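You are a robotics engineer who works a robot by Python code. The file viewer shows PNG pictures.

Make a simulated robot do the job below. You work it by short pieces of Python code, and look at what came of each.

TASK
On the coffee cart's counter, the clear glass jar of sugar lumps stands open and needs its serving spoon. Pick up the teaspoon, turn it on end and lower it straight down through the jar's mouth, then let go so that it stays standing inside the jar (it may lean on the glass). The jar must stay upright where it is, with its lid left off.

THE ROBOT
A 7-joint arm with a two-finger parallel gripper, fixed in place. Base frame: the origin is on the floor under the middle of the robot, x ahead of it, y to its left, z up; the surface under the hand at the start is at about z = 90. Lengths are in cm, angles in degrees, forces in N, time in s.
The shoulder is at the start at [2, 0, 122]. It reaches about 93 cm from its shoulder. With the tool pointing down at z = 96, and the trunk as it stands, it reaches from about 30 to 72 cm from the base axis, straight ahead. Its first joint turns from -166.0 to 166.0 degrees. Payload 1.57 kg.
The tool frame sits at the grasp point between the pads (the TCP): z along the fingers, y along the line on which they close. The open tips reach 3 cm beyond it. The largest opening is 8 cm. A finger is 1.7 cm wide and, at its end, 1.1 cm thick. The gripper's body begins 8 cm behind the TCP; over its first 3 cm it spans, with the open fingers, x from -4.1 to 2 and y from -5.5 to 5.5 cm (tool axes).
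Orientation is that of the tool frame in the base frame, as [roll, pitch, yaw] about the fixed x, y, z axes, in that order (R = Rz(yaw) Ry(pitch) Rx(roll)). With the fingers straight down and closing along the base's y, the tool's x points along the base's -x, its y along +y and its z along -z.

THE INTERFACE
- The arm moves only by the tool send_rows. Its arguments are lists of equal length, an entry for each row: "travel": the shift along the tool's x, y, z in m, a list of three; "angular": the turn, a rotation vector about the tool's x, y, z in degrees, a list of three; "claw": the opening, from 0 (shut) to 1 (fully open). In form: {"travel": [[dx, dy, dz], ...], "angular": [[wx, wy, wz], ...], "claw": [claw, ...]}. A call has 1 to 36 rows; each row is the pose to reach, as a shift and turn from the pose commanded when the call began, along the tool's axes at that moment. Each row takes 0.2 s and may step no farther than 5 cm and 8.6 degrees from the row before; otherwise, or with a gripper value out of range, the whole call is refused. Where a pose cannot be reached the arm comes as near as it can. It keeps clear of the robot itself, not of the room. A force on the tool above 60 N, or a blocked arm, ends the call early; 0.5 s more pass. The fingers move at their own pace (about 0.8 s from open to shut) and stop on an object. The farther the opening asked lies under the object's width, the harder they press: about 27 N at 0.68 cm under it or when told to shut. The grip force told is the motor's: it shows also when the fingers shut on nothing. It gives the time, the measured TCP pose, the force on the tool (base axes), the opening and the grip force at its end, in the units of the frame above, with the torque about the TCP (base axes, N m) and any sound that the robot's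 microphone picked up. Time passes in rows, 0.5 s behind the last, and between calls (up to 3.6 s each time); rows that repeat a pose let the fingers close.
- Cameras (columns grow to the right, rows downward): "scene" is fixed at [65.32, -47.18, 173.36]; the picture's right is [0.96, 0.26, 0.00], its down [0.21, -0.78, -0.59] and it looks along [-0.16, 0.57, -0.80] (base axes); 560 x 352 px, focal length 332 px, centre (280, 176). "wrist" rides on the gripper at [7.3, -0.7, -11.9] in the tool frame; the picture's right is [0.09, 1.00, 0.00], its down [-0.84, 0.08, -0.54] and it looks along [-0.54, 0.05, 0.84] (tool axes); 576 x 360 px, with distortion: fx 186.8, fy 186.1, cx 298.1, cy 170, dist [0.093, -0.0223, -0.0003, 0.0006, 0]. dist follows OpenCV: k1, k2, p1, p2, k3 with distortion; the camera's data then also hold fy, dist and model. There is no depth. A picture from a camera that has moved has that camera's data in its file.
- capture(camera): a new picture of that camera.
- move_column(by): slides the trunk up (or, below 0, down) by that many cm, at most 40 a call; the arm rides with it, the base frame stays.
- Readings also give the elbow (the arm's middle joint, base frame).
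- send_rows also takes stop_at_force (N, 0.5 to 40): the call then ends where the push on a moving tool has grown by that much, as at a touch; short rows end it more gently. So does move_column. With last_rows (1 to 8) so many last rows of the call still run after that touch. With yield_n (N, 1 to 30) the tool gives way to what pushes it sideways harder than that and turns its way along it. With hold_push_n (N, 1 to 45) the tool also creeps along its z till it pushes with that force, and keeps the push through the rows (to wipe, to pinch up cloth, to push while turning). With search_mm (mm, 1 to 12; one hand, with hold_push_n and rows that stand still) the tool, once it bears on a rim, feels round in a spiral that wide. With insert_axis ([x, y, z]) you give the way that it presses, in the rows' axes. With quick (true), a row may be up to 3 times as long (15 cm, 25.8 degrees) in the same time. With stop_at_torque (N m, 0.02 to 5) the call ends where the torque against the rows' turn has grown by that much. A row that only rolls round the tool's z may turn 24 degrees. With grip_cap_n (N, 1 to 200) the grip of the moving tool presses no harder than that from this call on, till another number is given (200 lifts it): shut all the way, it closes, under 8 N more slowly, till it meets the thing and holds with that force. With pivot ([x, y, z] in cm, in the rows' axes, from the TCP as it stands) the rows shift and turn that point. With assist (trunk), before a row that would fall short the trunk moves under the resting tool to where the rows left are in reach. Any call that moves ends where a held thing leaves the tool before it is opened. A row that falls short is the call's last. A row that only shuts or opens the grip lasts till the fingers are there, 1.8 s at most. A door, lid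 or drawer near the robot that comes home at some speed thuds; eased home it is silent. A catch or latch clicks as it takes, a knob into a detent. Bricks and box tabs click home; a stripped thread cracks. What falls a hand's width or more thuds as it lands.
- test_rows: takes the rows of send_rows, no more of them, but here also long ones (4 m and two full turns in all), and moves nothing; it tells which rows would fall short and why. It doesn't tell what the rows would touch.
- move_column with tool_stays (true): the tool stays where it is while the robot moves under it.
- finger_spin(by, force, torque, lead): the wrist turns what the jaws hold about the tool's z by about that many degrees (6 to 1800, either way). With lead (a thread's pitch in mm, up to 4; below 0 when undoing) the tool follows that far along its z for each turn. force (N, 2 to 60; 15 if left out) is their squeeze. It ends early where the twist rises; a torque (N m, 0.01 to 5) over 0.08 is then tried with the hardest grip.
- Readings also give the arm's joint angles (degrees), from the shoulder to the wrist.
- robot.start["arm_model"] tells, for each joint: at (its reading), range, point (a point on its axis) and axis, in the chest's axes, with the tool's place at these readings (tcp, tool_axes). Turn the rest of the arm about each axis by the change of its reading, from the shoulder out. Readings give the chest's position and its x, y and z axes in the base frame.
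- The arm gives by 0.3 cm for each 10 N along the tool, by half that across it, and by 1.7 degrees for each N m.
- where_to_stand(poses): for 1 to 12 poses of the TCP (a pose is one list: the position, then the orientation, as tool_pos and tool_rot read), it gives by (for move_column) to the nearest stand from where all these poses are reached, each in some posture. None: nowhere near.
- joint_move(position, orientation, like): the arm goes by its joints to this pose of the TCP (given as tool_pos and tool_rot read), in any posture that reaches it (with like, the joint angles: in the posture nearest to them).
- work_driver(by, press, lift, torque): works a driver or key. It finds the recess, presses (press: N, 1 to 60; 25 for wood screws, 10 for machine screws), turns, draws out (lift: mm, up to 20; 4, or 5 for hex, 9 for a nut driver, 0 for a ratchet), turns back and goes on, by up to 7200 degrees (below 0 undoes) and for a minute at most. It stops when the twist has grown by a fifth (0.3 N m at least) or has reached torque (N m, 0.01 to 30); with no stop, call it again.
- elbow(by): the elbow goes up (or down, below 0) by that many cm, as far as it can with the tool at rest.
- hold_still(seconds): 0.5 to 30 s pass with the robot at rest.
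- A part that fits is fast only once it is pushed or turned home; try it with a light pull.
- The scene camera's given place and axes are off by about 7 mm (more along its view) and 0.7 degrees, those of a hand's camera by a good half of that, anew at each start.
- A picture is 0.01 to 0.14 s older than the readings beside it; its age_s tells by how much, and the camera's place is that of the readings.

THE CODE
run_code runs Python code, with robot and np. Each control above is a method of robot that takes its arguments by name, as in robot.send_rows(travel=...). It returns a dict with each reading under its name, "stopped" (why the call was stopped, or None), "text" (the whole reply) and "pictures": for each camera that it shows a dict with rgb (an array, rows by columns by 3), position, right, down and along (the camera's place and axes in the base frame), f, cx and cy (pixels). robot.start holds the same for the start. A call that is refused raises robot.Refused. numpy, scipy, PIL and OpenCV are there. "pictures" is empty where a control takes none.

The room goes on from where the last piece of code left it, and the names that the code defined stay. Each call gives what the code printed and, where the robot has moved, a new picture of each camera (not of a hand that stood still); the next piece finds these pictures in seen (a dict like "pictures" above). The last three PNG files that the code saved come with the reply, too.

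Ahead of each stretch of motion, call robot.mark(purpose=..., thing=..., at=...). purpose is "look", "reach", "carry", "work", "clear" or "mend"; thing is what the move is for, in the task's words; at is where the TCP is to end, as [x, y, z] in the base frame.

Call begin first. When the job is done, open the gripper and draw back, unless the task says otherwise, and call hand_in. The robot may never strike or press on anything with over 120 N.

Request:
begin()

```text
The code runs in /workdir/runs/start0.
t: 0.0
tool_pos: [43.82, 16.34, 119.82]
tool_rot: [-180.0, 0.0, -180.0]
ft_force: [0.1, -1.0, -1.1]
torque: [0.0, 0.04, 0.01]
gripper_width: 8.0
gripper_force: 0.1
joint angles: [-16.2, 16.4, 6.1, 102.4, -2.0, 61.2, 23.1]
elbow: [14.67, 4.03, 155.72]
trunk travel left (down, up): [-40.0, 8.0]
chest position: [-0.07, -0.13, 121.99]
chest axes: [[1.0, 0.0, 0.0], [0.0, 1.0, 0.0], [0.0, 0.0, 1.0]]
at 0 s; pictures: scene, wrist
```

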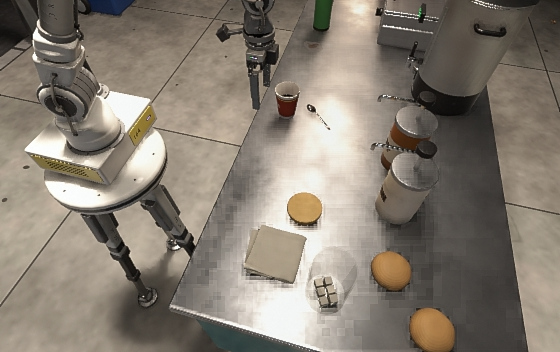

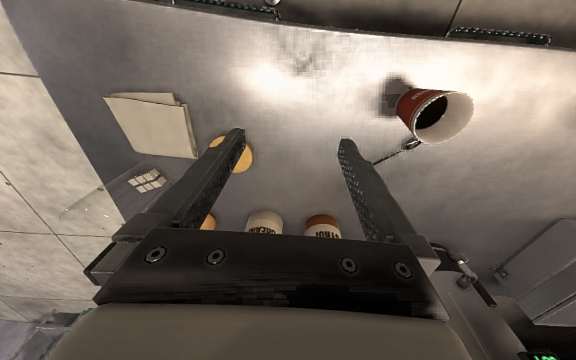

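```python
from PIL import Image
import cv2, os
print(os.getcwd())
for k,v in robot.start.items():
    if k!='pictures': print(k, v)
P=robot.start['pictures']
for k,v in P.items():
    print(k,{a:b for a,b in v.items() if a!='rgb'})
def crop(p,box,s,name):
    im=Image.fromarray(p['rgb']).crop(box)
    im=im.resize((im.width*s,im.height*s),Image.BICUBIC); im.save(name)
crop(P['scene'],(0,0,560,352),3,'a.png')
crop(P['scene'],(260,70,360,150),10,'b.png')
crop(P['scene'],(280,225,380,325),10,'c.png')
```

```text
/workdir/runs/start0
stopped None
text t: 0.0
tool_pos: [43.82, 16.34, 119.82]
tool_rot: [-180.0, 0.0, -180.0]
ft_force: [0.1, -1.0, -1.1]
torque: [0.0, 0.04, 0.01]
gripper_width: 8.0
gripper_force: 0.1
joint angles: [-16.2, 16.4, 6.1, 102.4, -2.0, 61.2, 23.1]
elbow: [14.67, 4.03, 155.72]
trunk travel left (down, up): [-40.0, 8.0]
chest position: [-0.07, -0.13, 121.99]
chest axes: [[1.0, 0.0, 0.0], [0.0, 1.0, 0.0], [0.0, 0.0, 1.0]]
t 0.0
tool_pos [43.82, 16.34, 119.82]
tool_rot [-180.0, 0.0, -180.0]
ft_force [0.1, -1.0, -1.1]
torque [0.0, 0.04, 0.01]
gripper_width 8.0
gripper_force 0.1
joint angles [-16.2, 16.4, 6.1, 102.4, -2.0, 61.2, 23.1]
elbow [14.67, 4.03, 155.72]
trunk travel left (down, up) [-40.0, 8.0]
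chest position [-0.07, -0.13, 121.99]
chest axes [[1.0, 0.0, 0.0], [0.0, 1.0, 0.0], [0.0, 0.0, 1.0]]
arm_model {'at': [-16.21, 16.42, 6.14, 102.44, -1.98, 61.24, 23.06], 'range': [[-164.0, 164.0], [-84.0, 118.0], [-147.0, 147.0], [2.0, 147.0], [-164.0, 164.0], [-115.0, 115.0], [-172.0, 172.0]], 'point': [[2.0, 0.0, -14.0], [2.0, 0.0, 0.0], [4.93, 0.85, 10.36], [14.8, 4.1, 33.57], [25.14, 8.37, 31.33], [43.79, 16.31, 20.21], [43.79, 16.31, 13.21]], 'axis': [[0.0, 0.0, -1.0], [-0.2792, 0.9602, 0.0], [0.2715, 0.079, 0.9592], [-0.3761, 0.9261, 0.0302], [0.8066, 0.3433, -0.4812], [-0.3917, 0.9201, -0.0001], [0.0001, -0.0001, -1.0]], 'slides': [False, False, False, False, False, False, False], 'tcp': [43.79, 16.31, -2.29], 'tool_axes': [[-1.0, 0.0, -0.0001], [0.0, 1.0, -0.0001], [0.0001, -0.0001, -1.0]]}
scene {'position': array([ 65.32, -47.18, 173.36]), 'right': array([0.9648, 0.2631, 0.    ]), 'down': array([ 0.2117, -0.7764, -0.5936]), 'along': array([-0.1562,  0.5727, -0.8047]), 'f': 332.1, 'cx': 280.0, 'cy': 176.0, 'age_s': 0.02}
wrist {'position': array([ 36.54,  15.6 , 131.65]), 'right': array([-9.480e-02,  9.954e-01,  4.000e-04]), 'down': array([0.8369, 0.0795, 0.5416]), 'along': array([ 0.5391,  0.0517, -0.8406]), 'f': 186.8, 'cx': 298.1, 'cy': 170.0, 'fy': 186.1, 'dist': array([ 0.093 , -0.0223, -0.0003,  0.0006,  0.    ]), 'model': 'radial', 'age_s': 0.017}
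at 0 s; pictures: a.png, b.png, c.png
```

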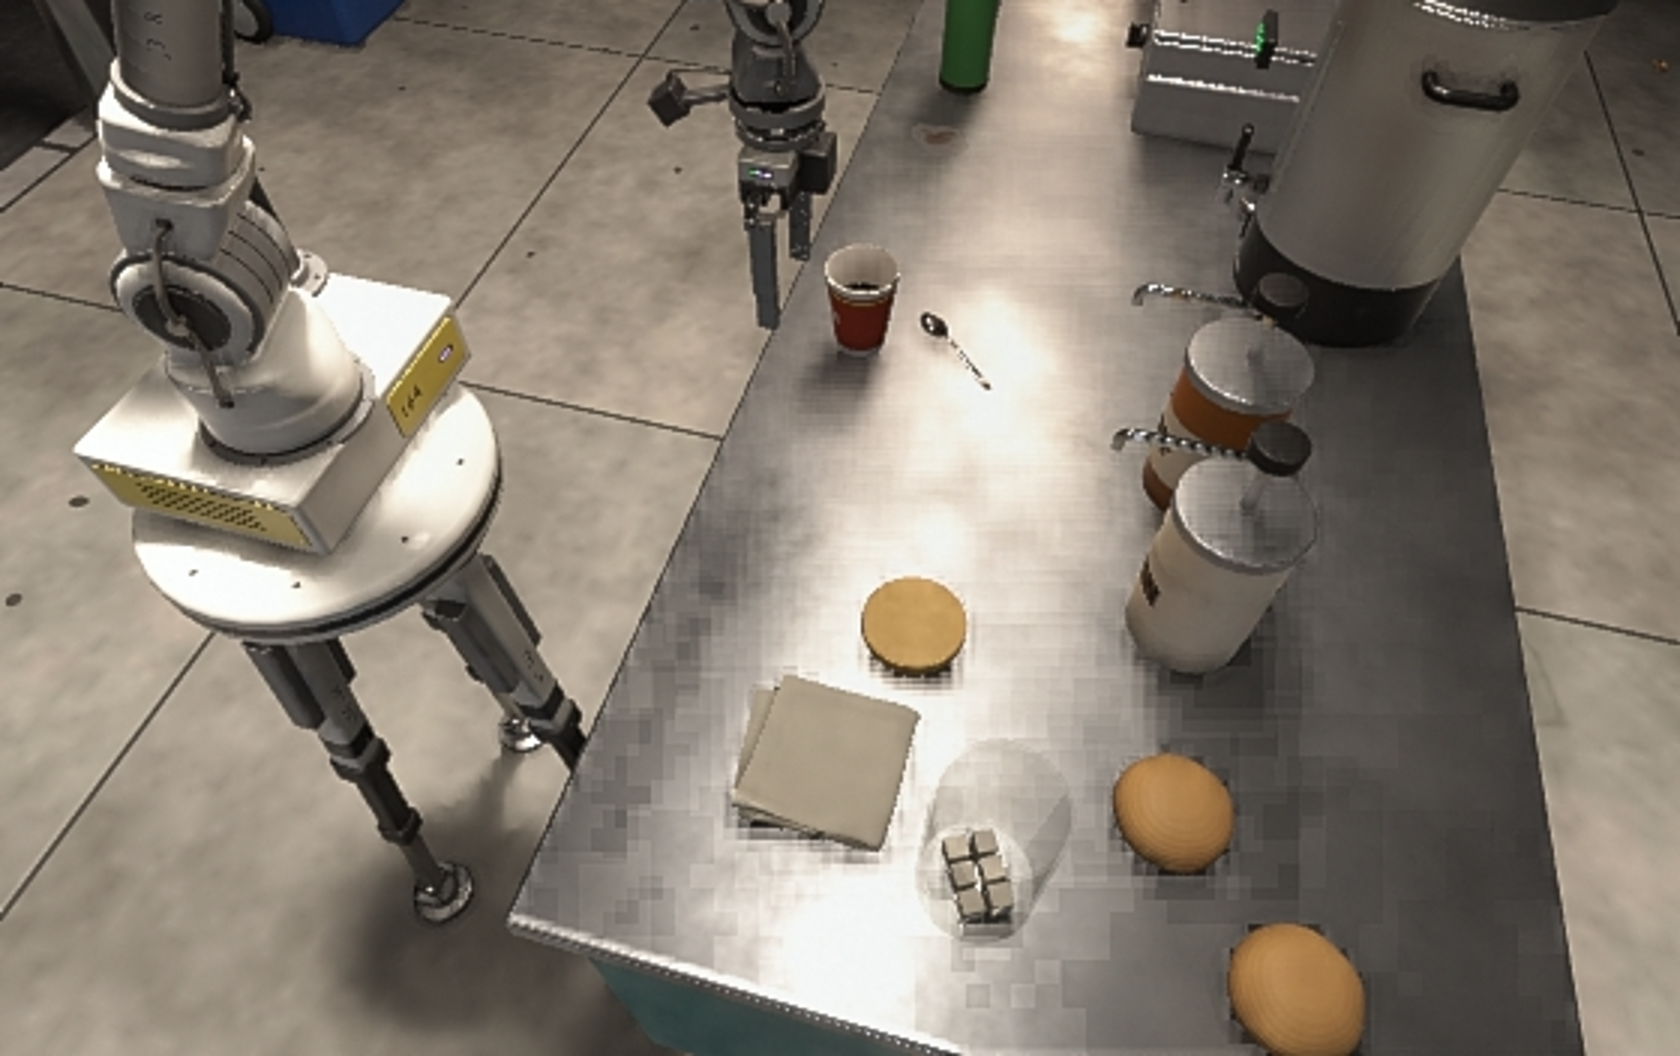

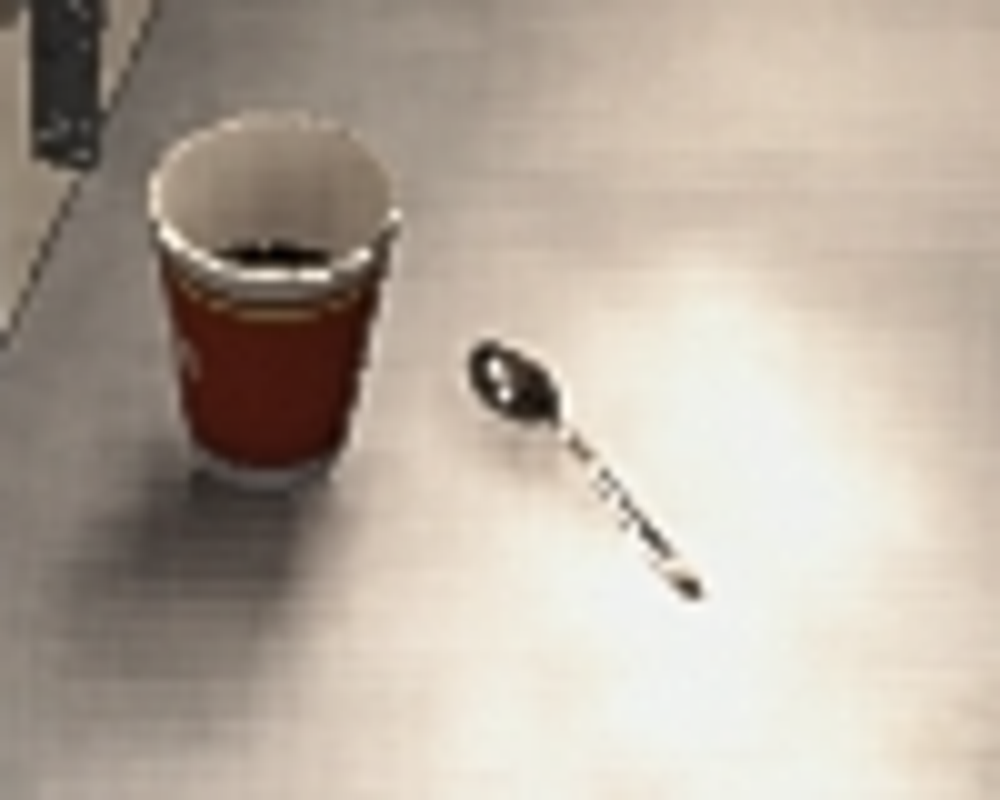

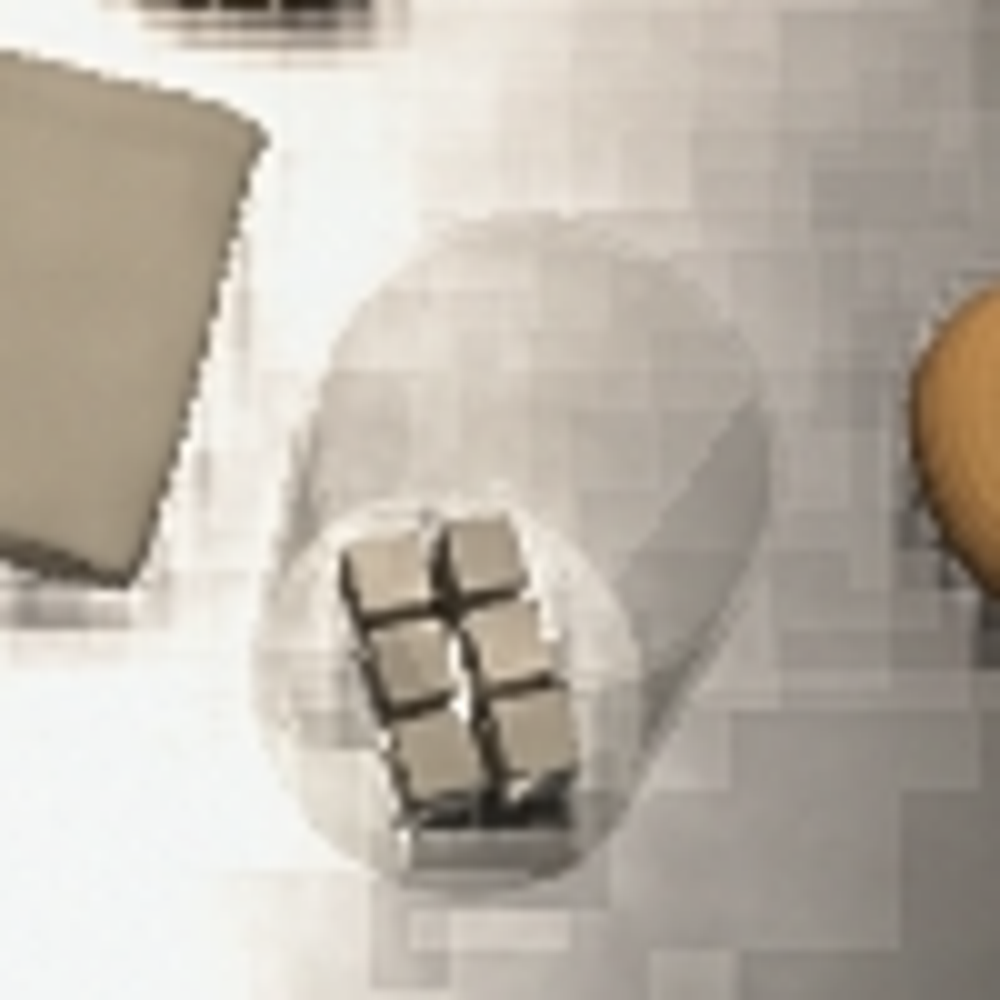

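```python
def ray(p,u,v):
    if 'dist' in p:
        K=np.array([[p['f'],0,p['cx']],[0,p['fy'],p['cy']],[0,0,1]])
        x,y=cv2.undistortPointsIter(np.array([[[u,v]]],float),K,np.array(p['dist']),None,None,(3,100,1e-9))[0,0]
    else:
        x=(u-p['cx'])/p['f'];y=(v-p['cy'])/p['f']
    d=x*np.array(p['right'])+y*np.array(p['down'])+np.array(p['along'])
    return np.array(p['position'],float),d/np.linalg.norm(d)
def onz(p,u,v,z):
    o,d=ray(p,u,v);return o+d*(z-o[2])/d[2]
def proj(p,X):
    X=np.atleast_2d(X)-p['position']
    c=np.stack([X@p['right'],X@p['down'],X@p['along']],1)
    x=c[:,0]/c[:,2];y=c[:,1]/c[:,2]
    if 'dist' in p:
        k1,k2,p1,p2,k3=p['dist'];r2=x*x+y*y;f=1+k1*r2+k2*r2**2+k3*r2**3
        xd=x*f+2*p1*x*y+p2*(r2+2*x*x);yd=y*f+p1*(r2+2*y*y)+2*p2*x*y
        return np.stack([xd*p['f']+p['cx'],yd*p['fy']+p['cy']],1)
    return np.stack([x*p['f']+p['cx'],y*p['f']+p['cy']],1)
def tri(obs):
    A=np.zeros((3,3));b=np.zeros(3);R=[]
    for p,u,v in obs:
        o,d=ray(p,u,v);M=np.eye(3)-np.outer(d,d);A+=M;b+=M@o;R.append((M,o))
    X=np.linalg.solve(A,b)
    return X.round(2),[round(float(np.linalg.norm(M@(X-o))),2) for M,o in R]
crop(P['wrist'],(350,70,490,190),8,'a.png')
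crop(P['wrist'],(40,80,270,260),5,'b.png')
S0=P['scene'];W0=P['wrist']
for n,u,v in [('bowl tip',307.5,103.8),('neck',315.2,111.6),('end',329.5,129.2),('jar base',324.3,289),('cup',286,115)]:
    print(n,onz(S0,u,v,90),onz(S0,u,v,91))
```

```text
bowl tip [50.22684469 46.99163648 90.        ] [50.40790461 45.86193835 91.        ]
neck [53.83716178 43.62079257 90.        ] [53.97491176 42.53153162 91.        ]
end [60.43802778 36.2121137  90.        ] [60.4965927  35.21172846 91.        ]
jar base [ 69.00747395 -18.72594584  90.        ] [ 68.96323842 -19.06728526  91.        ]
cup [44.03218917 39.1031225  90.        ] [44.28756118 38.06805625 91.        ]
at 0 s; pictures: a.png, b.png
```

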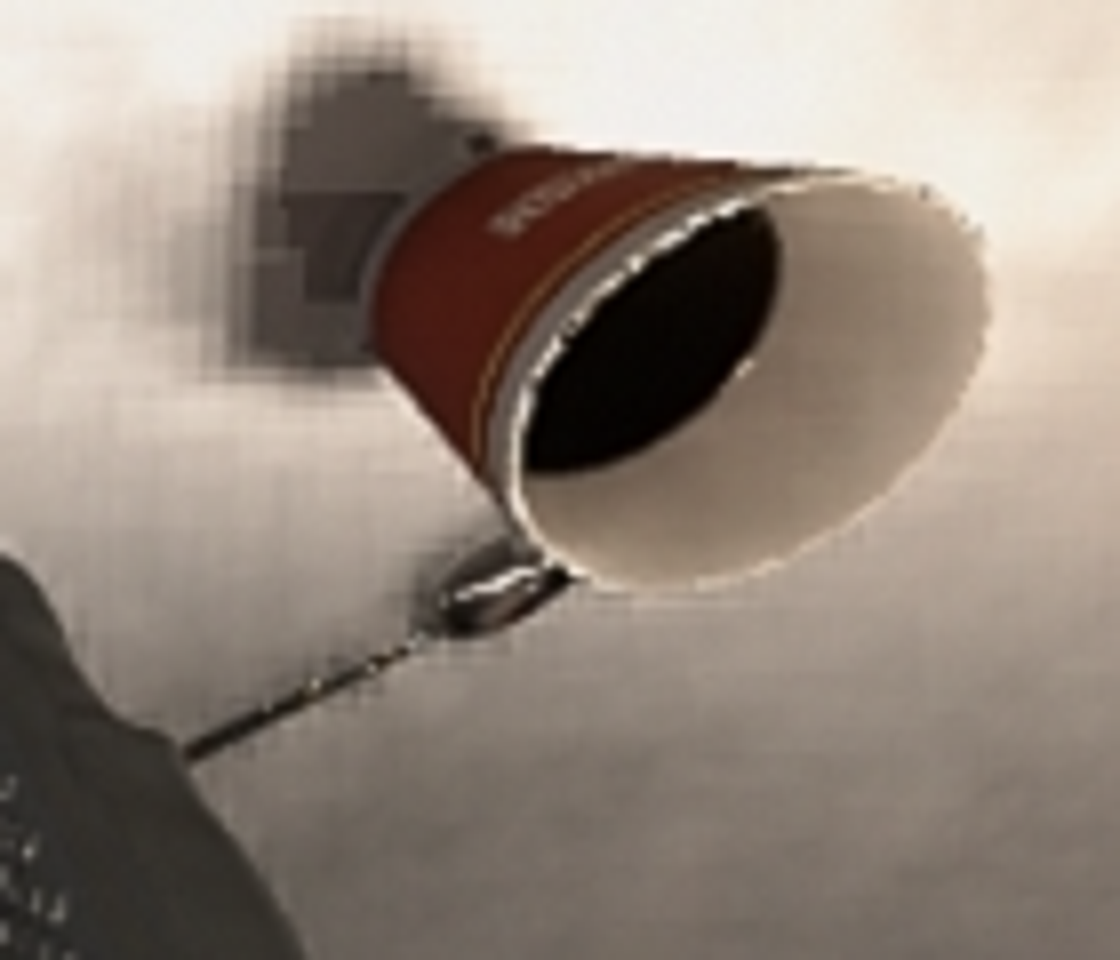

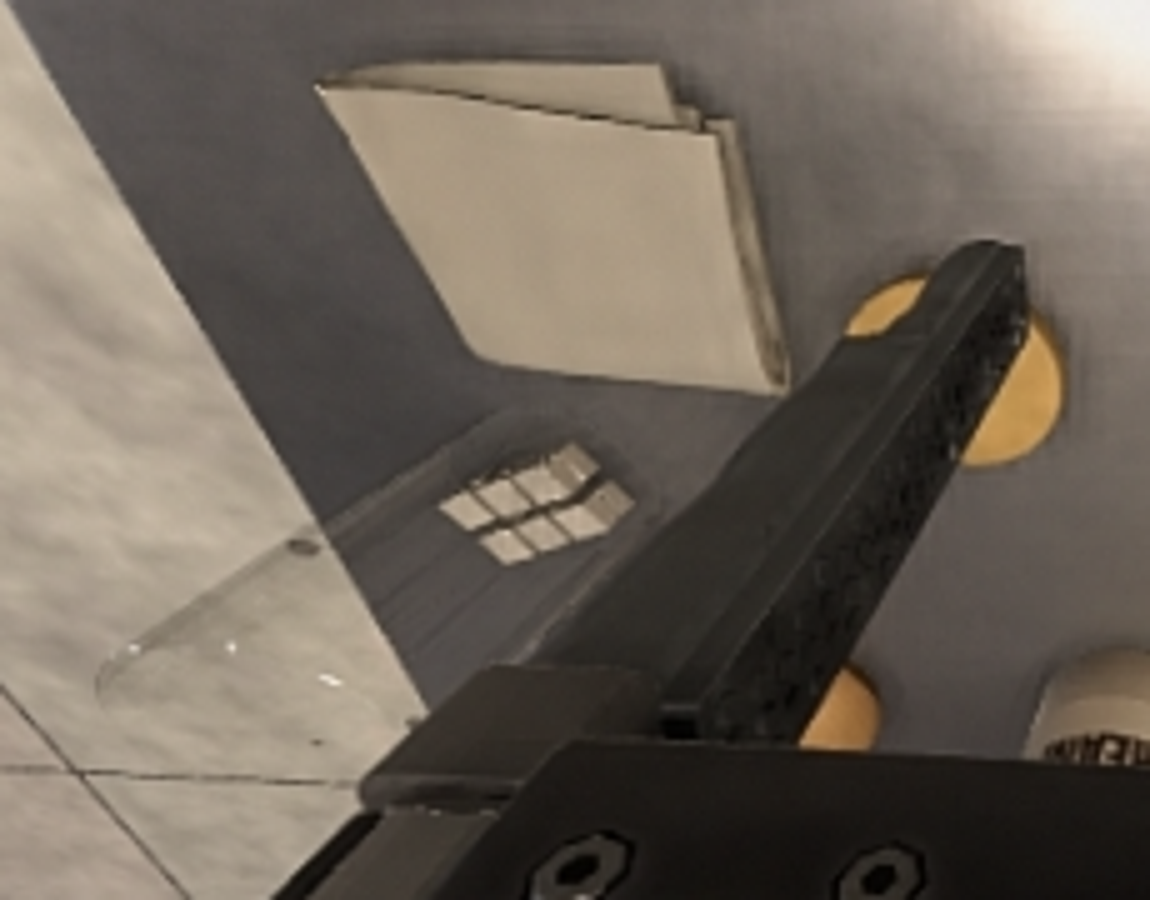

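```python
print('napkin corners')
print(tri([(S0,918/3,715/3),(W0,40+775/5,80+393/5)]))
print(tri([(S0,880/3,846/3),(W0,40+478/5,80+357/5)]))
print(tri([(S0,734/3,798/3),(W0,40+320/5,80+88/5)]))
print(tri([(S0,786/3,677/3),(W0,40+717/5,80+135/5)]))
print('spoon neck',tri([(S0,315.5,112),(W0,350+435/8,70+628/8)]))
print('lumps centre',tri([(S0,280+46,225+66),(W0,40+528/5,80+510/5)]))
print('cup rim',tri([(S0,260+27.5,70+19.8),(W0,350+750/8,70+385/8)]))
from scipy.optimize import least_squares
top=[(535,213),(440,232),(370,300),(325,375),(640,235),(720,300),(765,390),(772,460)]
bot=[(253,660),(265,740),(320,830),(400,880),(480,890),(560,870),(625,790),(640,690),(600,580),(520,520),(420,502),(320,530),(275,585)]
def circ(c,r,z,n=720):
    t=np.linspace(0,2*np.pi,n);return np.stack([c[0]+r*np.cos(t),c[1]+r*np.sin(t),np.full(n,z)],1)
for zt in [89.5,90,90.5]:
    def res(q):
        out=[]
        for pts,z in ((top,q[3]),(bot,zt)):
            uv=proj(S0,circ(q[:2],q[2],z,3000))
            for X,Y in pts: out.append(np.min(np.linalg.norm(uv-[280+X/10,225+Y/10],axis=1)))
        return out
    r=least_squares(res,[69,-19,4.5,103],diff_step=1e-3);print(zt,r.x,np.sqrt(np.mean(r.fun**2)))
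def overlay(p,box,s,curves,name,gain=None):
    im=np.array(Image.fromarray(p['rgb']).crop(box).resize(((box[2]-box[0])*s,(box[3]-box[1])*s),Image.BICUBIC))
    for X,col in curves:
        uv=(proj(p,X)-box[:2])*s
        for a in uv: cv2.circle(im,(int(a[0]),int(a[1])),2,col,-1)
    Image.fromarray(im).save(name)
q=r.x
cur=[(circ(q[:2],q[2],90.5,40),(255,0,0)),(circ(q[:2],q[2],q[3],40),(0,255,0))]
overlay(S0,(280,225,380,325),8,cur,'a.png');overlay(W0,(40,130,200,260),7,cur,'b.png')
```

```text
napkin corners
(array([61.61, -7.06, 91.19]), [0.04, 0.04])
(array([ 61.05, -19.57,  91.28]), [0.17, 0.17])
(array([ 48.65, -19.38,  93.15]), [0.07, 0.07])
(array([49.18, -6.65, 91.54]), [0.06, 0.06])
spoon neck (array([54.16, 42.22, 91.16]), [0.03, 0.03])
lumps centre (array([ 69.34, -19.79,  91.9 ]), [0.08, 0.08])
cup rim (array([ 44.25,  39.61, 100.97]), [0.02, 0.02])
89.5 [ 69.45813901 -19.69058333   4.77970022 106.90848617] 0.6046028886609323
90 [ 69.43336823 -19.85507918   4.7510502  107.30707313] 0.6045946442208208
90.5 [ 69.40974783 -20.01711472   4.72322244 107.69429135] 0.6046261779070168
at 0 s; pictures: a.png, b.png
```

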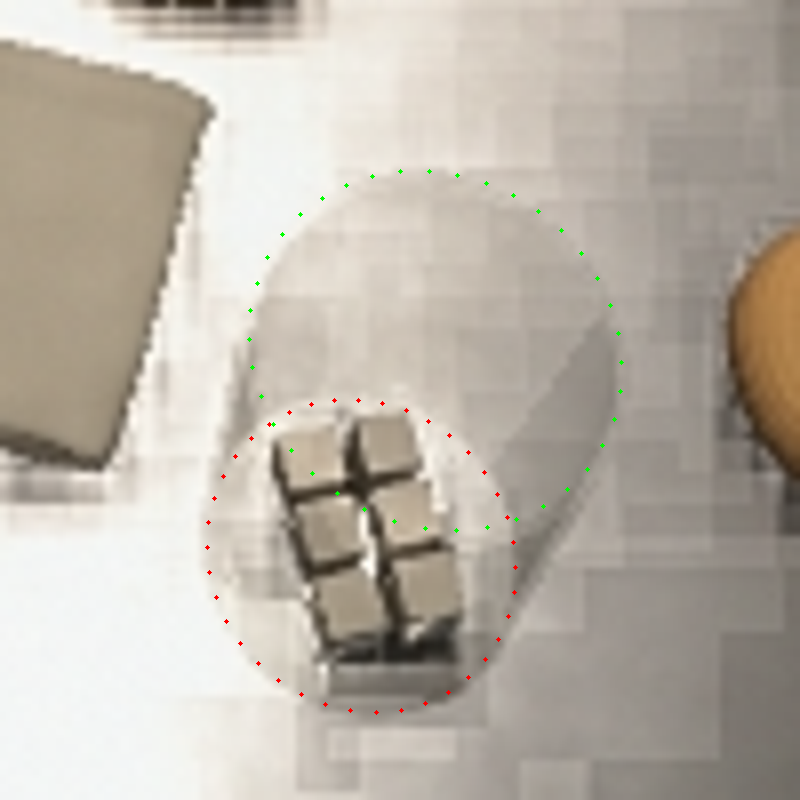

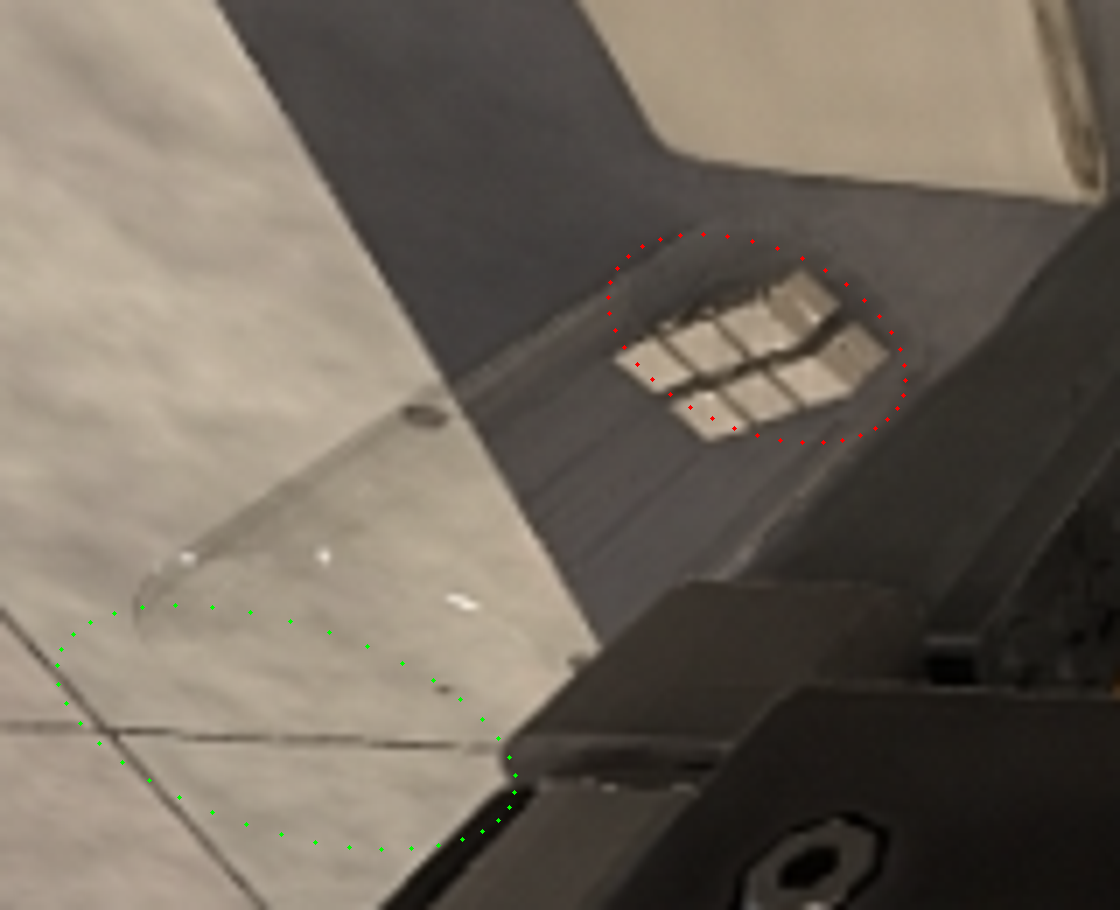

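```python
caps=[robot.capture(camera='scene') for i in range(8)]
print(caps[0].keys())
def getp(c,n): return c['pictures'][n]
Savg=dict(S0);A=np.mean([getp(c,'scene')['rgb'].astype(float) for c in caps],0);Savg['rgb']=A.round().astype(np.uint8)
capw=[robot.capture(camera='wrist') for i in range(8)]
Wavg=dict(W0);B=np.mean([getp(c,'wrist')['rgb'].astype(float) for c in capw],0);Wavg['rgb']=B.round().astype(np.uint8)
def enh(A,box,s,name,sig=6,g=6):
    a=A.mean(2);d=a-cv2.GaussianBlur(a,(0,0),sig)
    d=np.clip(128+g*d,0,255)[box[1]:box[3],box[0]:box[2]]
    Image.fromarray(cv2.resize(d,None,fx=s,fy=s,interpolation=cv2.INTER_CUBIC).clip(0,255).astype(np.uint8)).save(name)
enh(A,(295,235,370,320),12,'a.png',3,10)
enh(B,(45,150,185,255),8,'b.png',3,10)
crop(Savg,(360,70,460,240),7,'c.png')
```

```text
dict_keys(['stopped', 'text', 'taken', 'pictures'])
at 0 s; pictures: a.png, b.png, c.png
```

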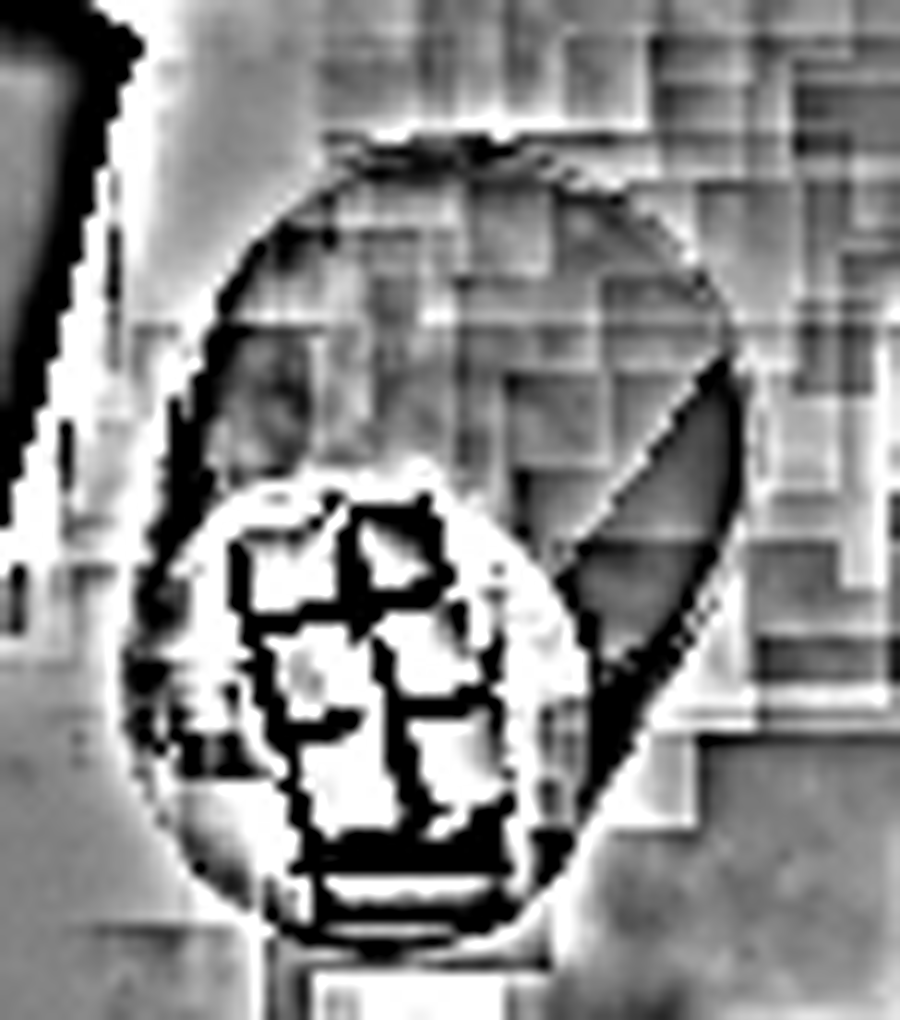

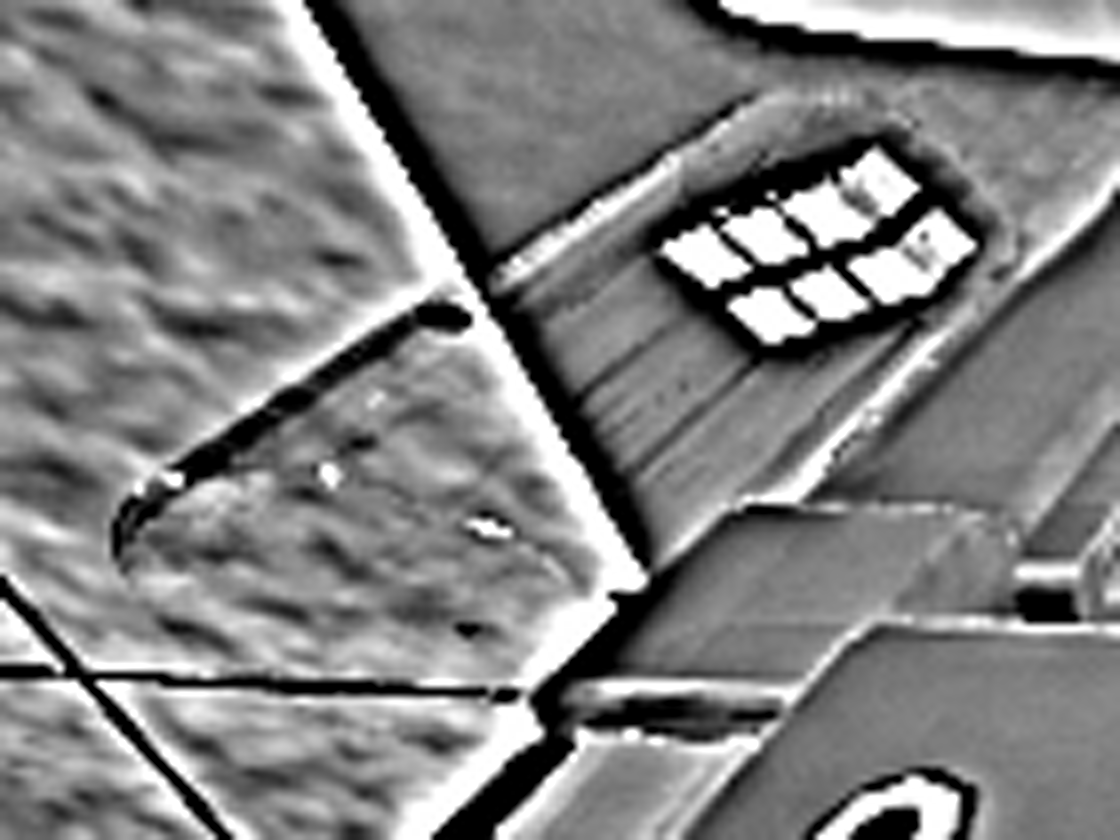

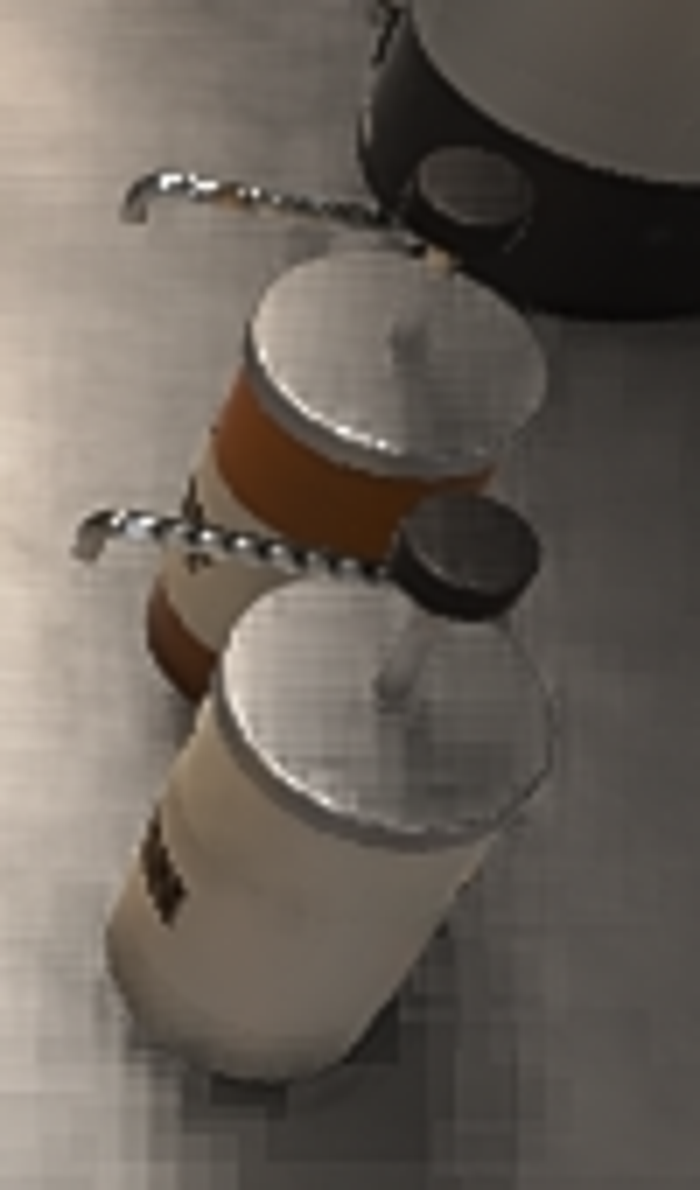

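```python
topS=[(295+X/12,235+Y/12) for X,Y in [(450,137),(330,165),(250,240),(205,330),(600,180),(690,265),(735,360),(748,450),(738,530)]]
botS=[(295+X/12,235+Y/12) for X,Y in [(120,680),(150,810),(240,915),(380,958),(500,925),(575,830),(590,690),(540,560),(440,485),(300,475),(190,530)]]
topW=[(45+X/8,150+Y/8) for X,Y in [(112,545),(122,505),(170,478),(330,474),(485,525),(560,570),(125,585)]]
def res(q):
    out=[]
    for p,pts,z,rr in ((S0,topS,q[3],q[4]),(S0,botS,90.2,q[2]),(W0,topW,q[3],q[4])):
        uv=proj(p,circ(q[:2],rr,z,4000))
        for a in pts: out.append(np.min(np.linalg.norm(uv-a,axis=1)))
    return out
r=least_squares(res,[69.4,-19.8,4.7,106,4.7],diff_step=3e-4);print(r.x,np.round(r.fun,1))
q=r.x
cur=[(circ(q[:2],q[2],90.2,40),(255,0,0)),(circ(q[:2],q[4],q[3],40),(0,255,0))]
overlay(Savg,(280,225,380,325),8,cur,'a.png');overlay(Wavg,(40,130,200,260),7,cur,'b.png')
# bottles
def c7(X,Y): return 360+X/7,70+Y/7
for nm,base,lid,head,noz,nroot in [('white',(240,950),(392,700),(468,545),(88,545),(400,575)),('orange',(270,610),(402,352),(472,188),(135,205),(410,225))]:
    b=onz(S0,*c7(*base),90);print(nm,'base',b)
    def zat(uv):
        o,d=ray(S0,*c7(*uv));t=((b[:2]-o[:2])@d[:2])/(d[:2]@d[:2]);return o+t*d
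    print(zat(lid),zat(head),zat(nroot))
    h=zat(nroot)[2]
    print('noz',onz(S0,*c7(*noz),h),onz(S0,*c7(*noz),h-2))
print('wrist bottles front', onz(W0,265,209,90), onz(W0,319,214,90))
print('urn', onz(S0,412,88,90),onz(S0,445,114,90),onz(S0,475,100,90))
print('lid',onz(S0,304.7,207.5,91.5),onz(S0,287.3,207.5,91.5),onz(S0,322,208,91.5))
print('buns',onz(S0,391.5,270.5,93),onz(S0,432.5,331,93))
print('edge',onz(S0,170,305,90),onz(S0,305,3,90),onz(S0,318,351,90))
```

```text
[ 69.43736688 -19.74771516   4.9298854  106.02494424   4.9610068 ] [1.1 0.5 0.8 1.3 1.2 0.6 0.  0.3 0.3 0.3 0.4 0.7 0.6 0.4 0.5 1.  0.2 0.1
 0.5 0.2 0.3 0.4 0.2 0.1 0.1 0.1 0.6]
white base [84.24616032 10.52139384 90.        ]
[ 84.78944321  10.33749474 107.60129692] [ 84.58396433  10.40839461 115.80528993] [ 83.19047615  10.84651382 113.3706648 ]
noz [ 72.85796999   9.42455902 113.3706648 ] [ 73.10928033  11.31171309 111.3706648 ]
orange base [84.37584571 29.66324211 90.        ]
[ 84.92807182  29.52207136 106.74010201] [ 84.77090733  29.56311186 115.1578685 ] [ 83.28723014  29.91694098 112.71304937]
noz [ 72.89088811  28.28610108 112.71304937] [ 73.14055897  30.77480333 110.71304937]
wrist bottles front [78.31509222  9.47529371 90.        ] [78.8881184  26.17067697 90.        ]
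urn [87.36150988 66.51548677 90.        ] [99.39382772 54.73914638 90.        ] [110.41848314  65.59346071  90.        ]
lid [59.20069315  2.12840556 91.5       ] [54.39468527  0.81781199 91.5       ] [64.01074251  3.2679672  91.5       ]
buns [ 84.13571969 -10.85439294  93.        ] [ 93.96817399 -22.57993823  93.        ]
edge [ 33.63279443 -32.36666214  90.        ] [ 32.70606486 120.54926309  90.        ] [ 70.22470654 -32.73231416  90.        ]
at 0 s; pictures: a.png, b.png
```

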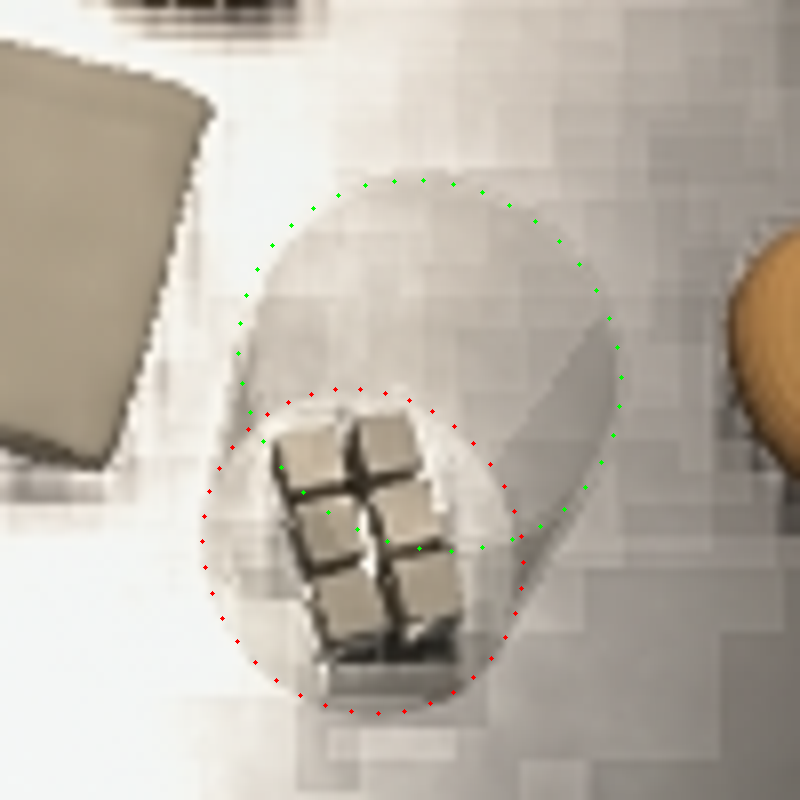

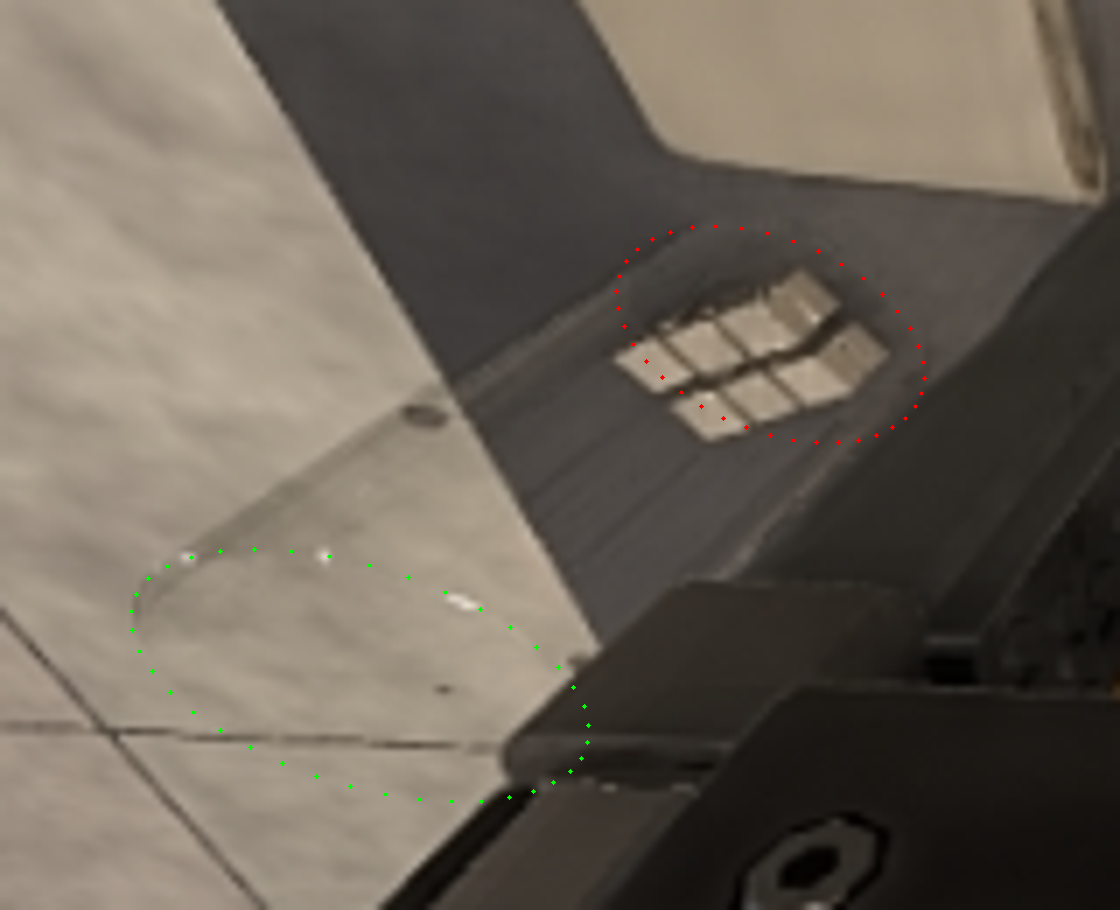

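```python
from scipy.spatial.transform import Rotation as Rot, Slerp
def Rof(rpy): return Rot.from_euler('xyz',rpy,degrees=True)
def rpy(R): return R.as_euler('xyz',degrees=True)
cmd={'p':np.array(robot.start['tool_pos'],float),'R':Rof(robot.start['tool_rot']),'c':1.0}
def rows(poses,base=None):
    base=base or cmd
    T=[];A=[];C=[]
    for p,R,c in poses:
        T.append((base['R'].inv().apply(np.array(p)-base['p'])/100).tolist())
        A.append(np.degrees((base['R'].inv()*R).as_rotvec()).tolist());C.append(float(c))
    return dict(travel=T,angular=A,claw=C)
def graspR(b,al,be=0):
    b=np.array([b[0],b[1],0.]);b/=np.linalg.norm(b)
    z=np.array([0,0,-1.]);y=np.cross(z,b)
    R=Rot.from_matrix(np.stack([b,y,z],1))
    return R*Rot.from_euler('x',-be,degrees=True)*Rot.from_euler('y',al,degrees=True)
bdir=np.array([50.4-60.5,46.0-35.6]);bdir/=np.linalg.norm(bdir);print(bdir)
G=np.array([59.3,36.8,90.3])
for al,be in [(10,0),(15,0),(20,0),(15,3),(20,3),(25,4)]:
    R=graspR(bdir,al,be);tcp=G-3*R.apply([0,0,1]);w=tcp-22.5*R.apply([0,0,1])
    t=robot.test_rows(**rows([(tcp+[0,0,9],R,.4),(tcp,R,.4)]))
    print(al,be,tcp.round(1),w.round(1),np.linalg.norm(w-[1.93,-.13,122]).round(1),t['text'])
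    print(robot.where_to_stand(poses=[list(tcp)+list(rpy(R))])['text'])
print(proj(W0,cmd['p']+cmd['R'].apply([[0.85,-4,3],[-0.85,-4,3],[0.85,4,3],[-0.85,4,3]])))
crop(Wavg,(200,110,390,240),6,'a.png')
crop(Savg,(205,0,295,120),8,'b.png')
```

```text
[-0.69668428  0.71737787]
10 0 [59.7 36.4 93.3] [ 62.4  33.6 115.4] 69.6 every row is in reach
by: None
15 0 [59.8 36.2 93.2] [ 63.9  32.1 114.9] 70.2 every row is in reach
by: None
20 0 [60.  36.1 93.1] [ 65.4  30.5 114.3] 70.9 would fall short: row 2 (row 2: the arm is stretched; short by 2.3 cm and 0.0 degrees; the last pose is in reach with the trunk moved by -5.0 cm; with assist the robot looks for a place from which the rows are in reach)
by: None
15 3 [59.7 36.1 93.2] [ 63.   31.2 114.9] 69.0 every row is in reach
by: None
20 3 [59.9 36.  93.1] [ 64.5  29.7 114.2] 69.7 every row is in reach
by: None
25 4 [60.  35.8 93. ] [ 65.7  27.9 113.4] 70.2 every row is in reach
by: None
[[251.9816511  135.35564058]
 [252.80809812 153.3086225 ]
 [345.86403037 143.62754829]
 [341.41167549 160.6809442 ]]
at 0 s; pictures: scene, wrist, a.png, b.png
```

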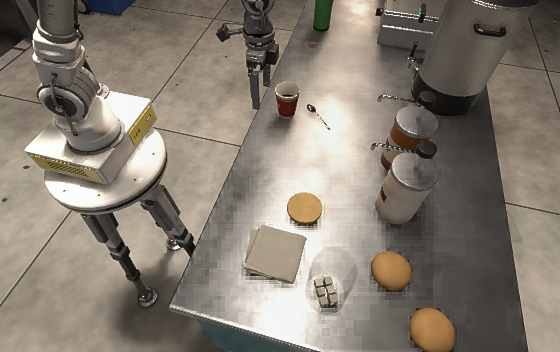

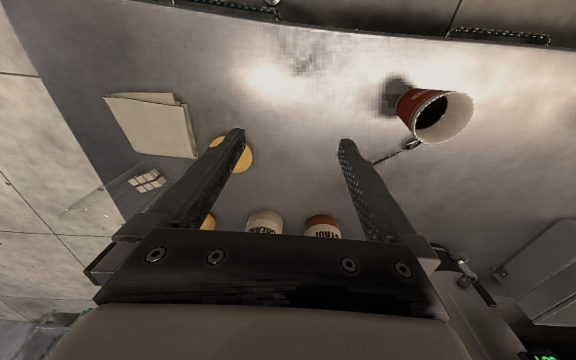

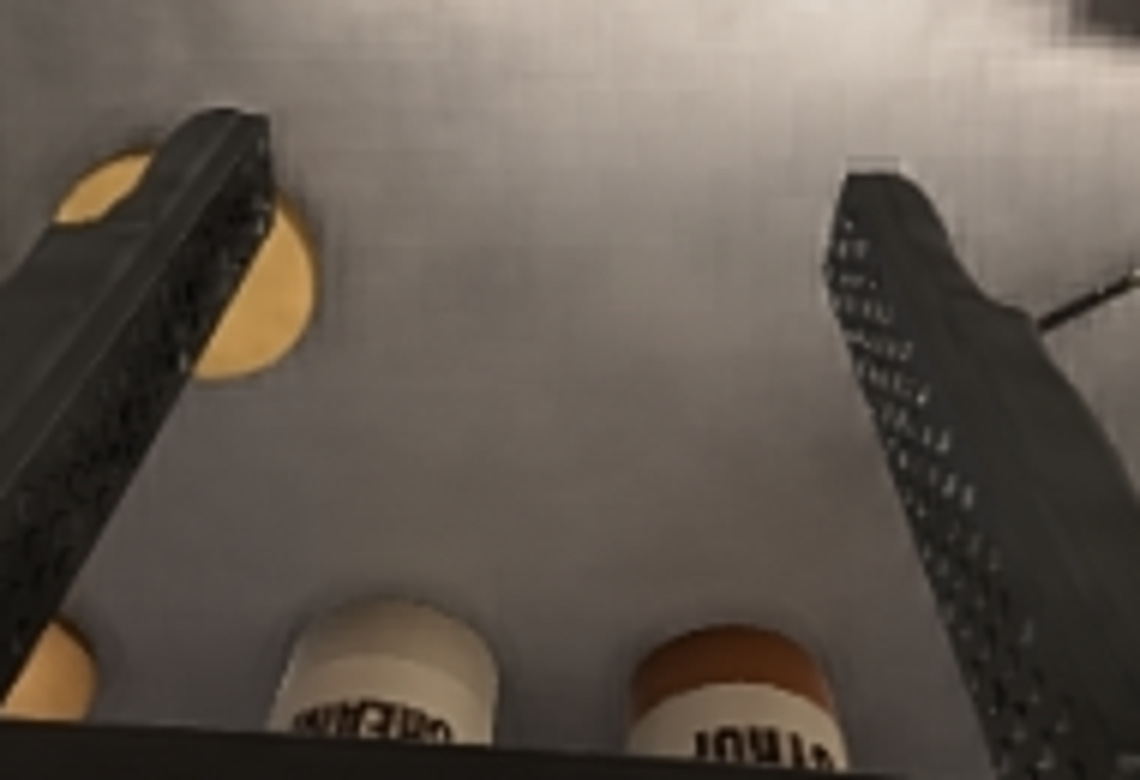

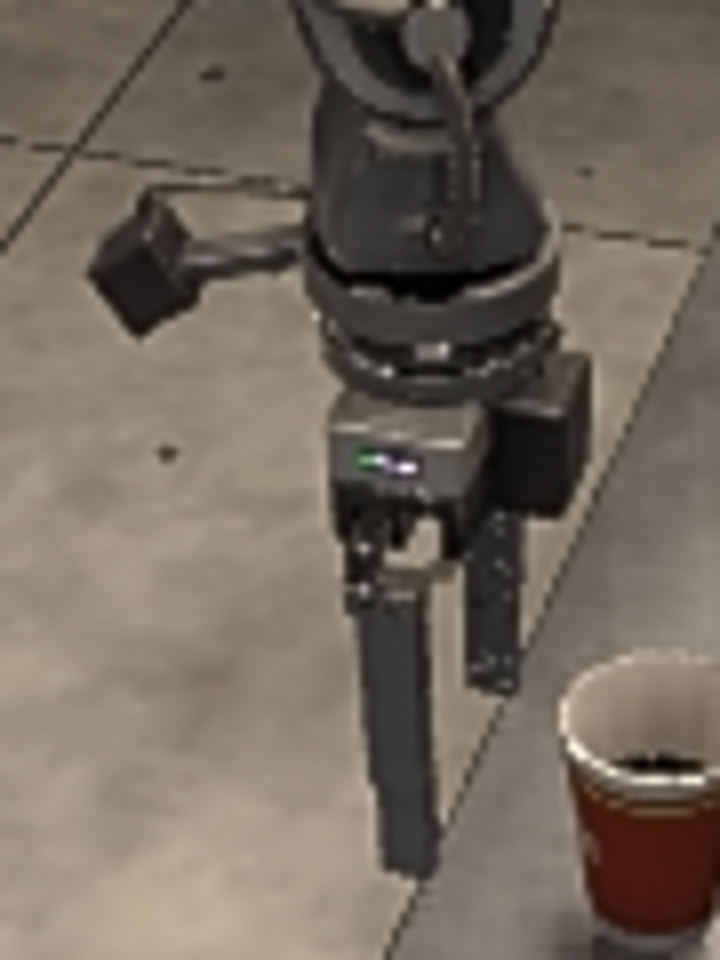

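```python
log=[]
def send(poses,**kw):
    r=robot.send_rows(**rows(poses),**kw)
    if r['stopped']:
        cmd.update(p=np.array(r['tool_pos'],float),R=Rof(r['tool_rot']),c=poses[-1][2])
    else:
        cmd.update(p=np.array(poses[-1][0],float),R=poses[-1][1],c=poses[-1][2])
    log.append(r);print(r['text']);return r
def ease(n):
    t=np.arange(1,n+1)/n;return 0.5-0.5*np.cos(np.pi*t)
def bez(ctrl,s):
    c=[np.array(x,float) for x in ctrl]
    while len(c)>1: c=[a*(1-s)+b*s for a,b in zip(c[:-1],c[1:])]
    return c[0]
def path(ctrl,R1,c1,n,start=None):
    st=start or cmd
    sl=Slerp([0,1],Rot.concatenate([st['R'],R1]))
    return [(bez([st['p']]+list(ctrl),s),sl(s),st['c']+(c1-st['c'])*s) for s in np.clip(ease(n),0,1)]
def steps(ps,st=None):
    st=st or cmd
    pp=[(st['p'],st['R'])]+[(a,b) for a,b,c in ps]
    return max(np.linalg.norm(b[0]-a[0]) for a,b in zip(pp,pp[1:])),max(np.degrees((a[1].inv()*b[1]).magnitude()) for a,b in zip(pp,pp[1:]))
Rg=graspR(bdir,17,2)
pre=np.array([59.1,36.8,96.0])-3*Rg.apply([0,0,1])
ps=path([pre+[-2,-2,9],pre],Rg,0.4,14)
print(pre,steps(ps),robot.test_rows(**rows(ps))['text'])
robot.mark(purpose='reach',thing='teaspoon',at=pre.round(1).tolist())
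r=send(ps)
```

```text
[59.63924581 36.10102244 98.8671666 ] (np.float64(4.079758035253885), np.float64(5.39483737536927)) every row is in reach
t: 3.5
tool_pos: [59.61, 36.17, 98.82]
tool_rot: [178.0, -16.9, 134.6]
ft_force: [0.3, -0.8, 0.5]
torque: [-0.02, 0.01, -0.02]
gripper_width: 3.2
gripper_force: 0.0
joint angles: [-25.4, 74.7, 4.2, 34.5, 13.1, 74.5, 68.4]
elbow: [33.78, 15.58, 128.1]
joints allow a turn about the tool's z of: [110.0, -250.0]
trunk travel left (down, up): [-40.0, 8.0]
chest position: [-0.07, -0.13, 121.99]
chest axes: [[1.0, 0.0, 0.0], [0.0, 1.0, 0.0], [0.0, 0.0, 1.0]]
at 4 s; pictures: scene, wrist
```

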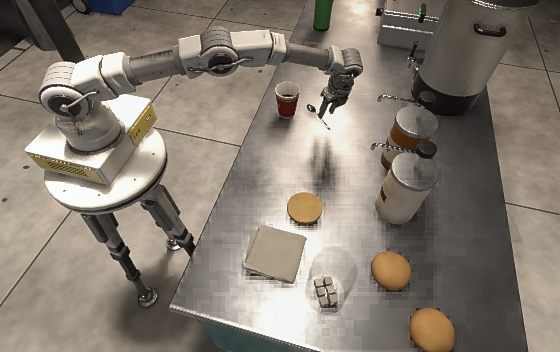

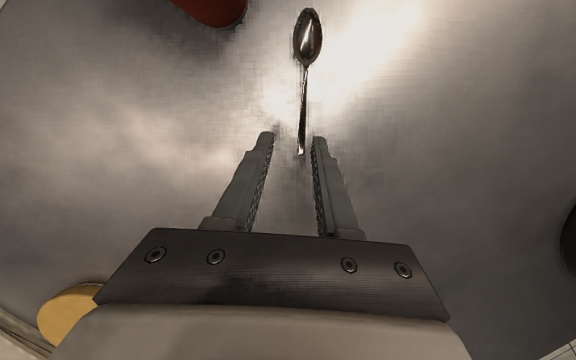

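```python
W1=seen['wrist'];S1=seen['scene'];r1=r
crop(W1,(250,0,350,180),7,'a.png')
crop(S1,(295,40,385,140),10,'b.png')
crop(W1,(245,110,345,190),12,'c.png')
```

```text
at 4 s; pictures: a.png, b.png, c.png
```

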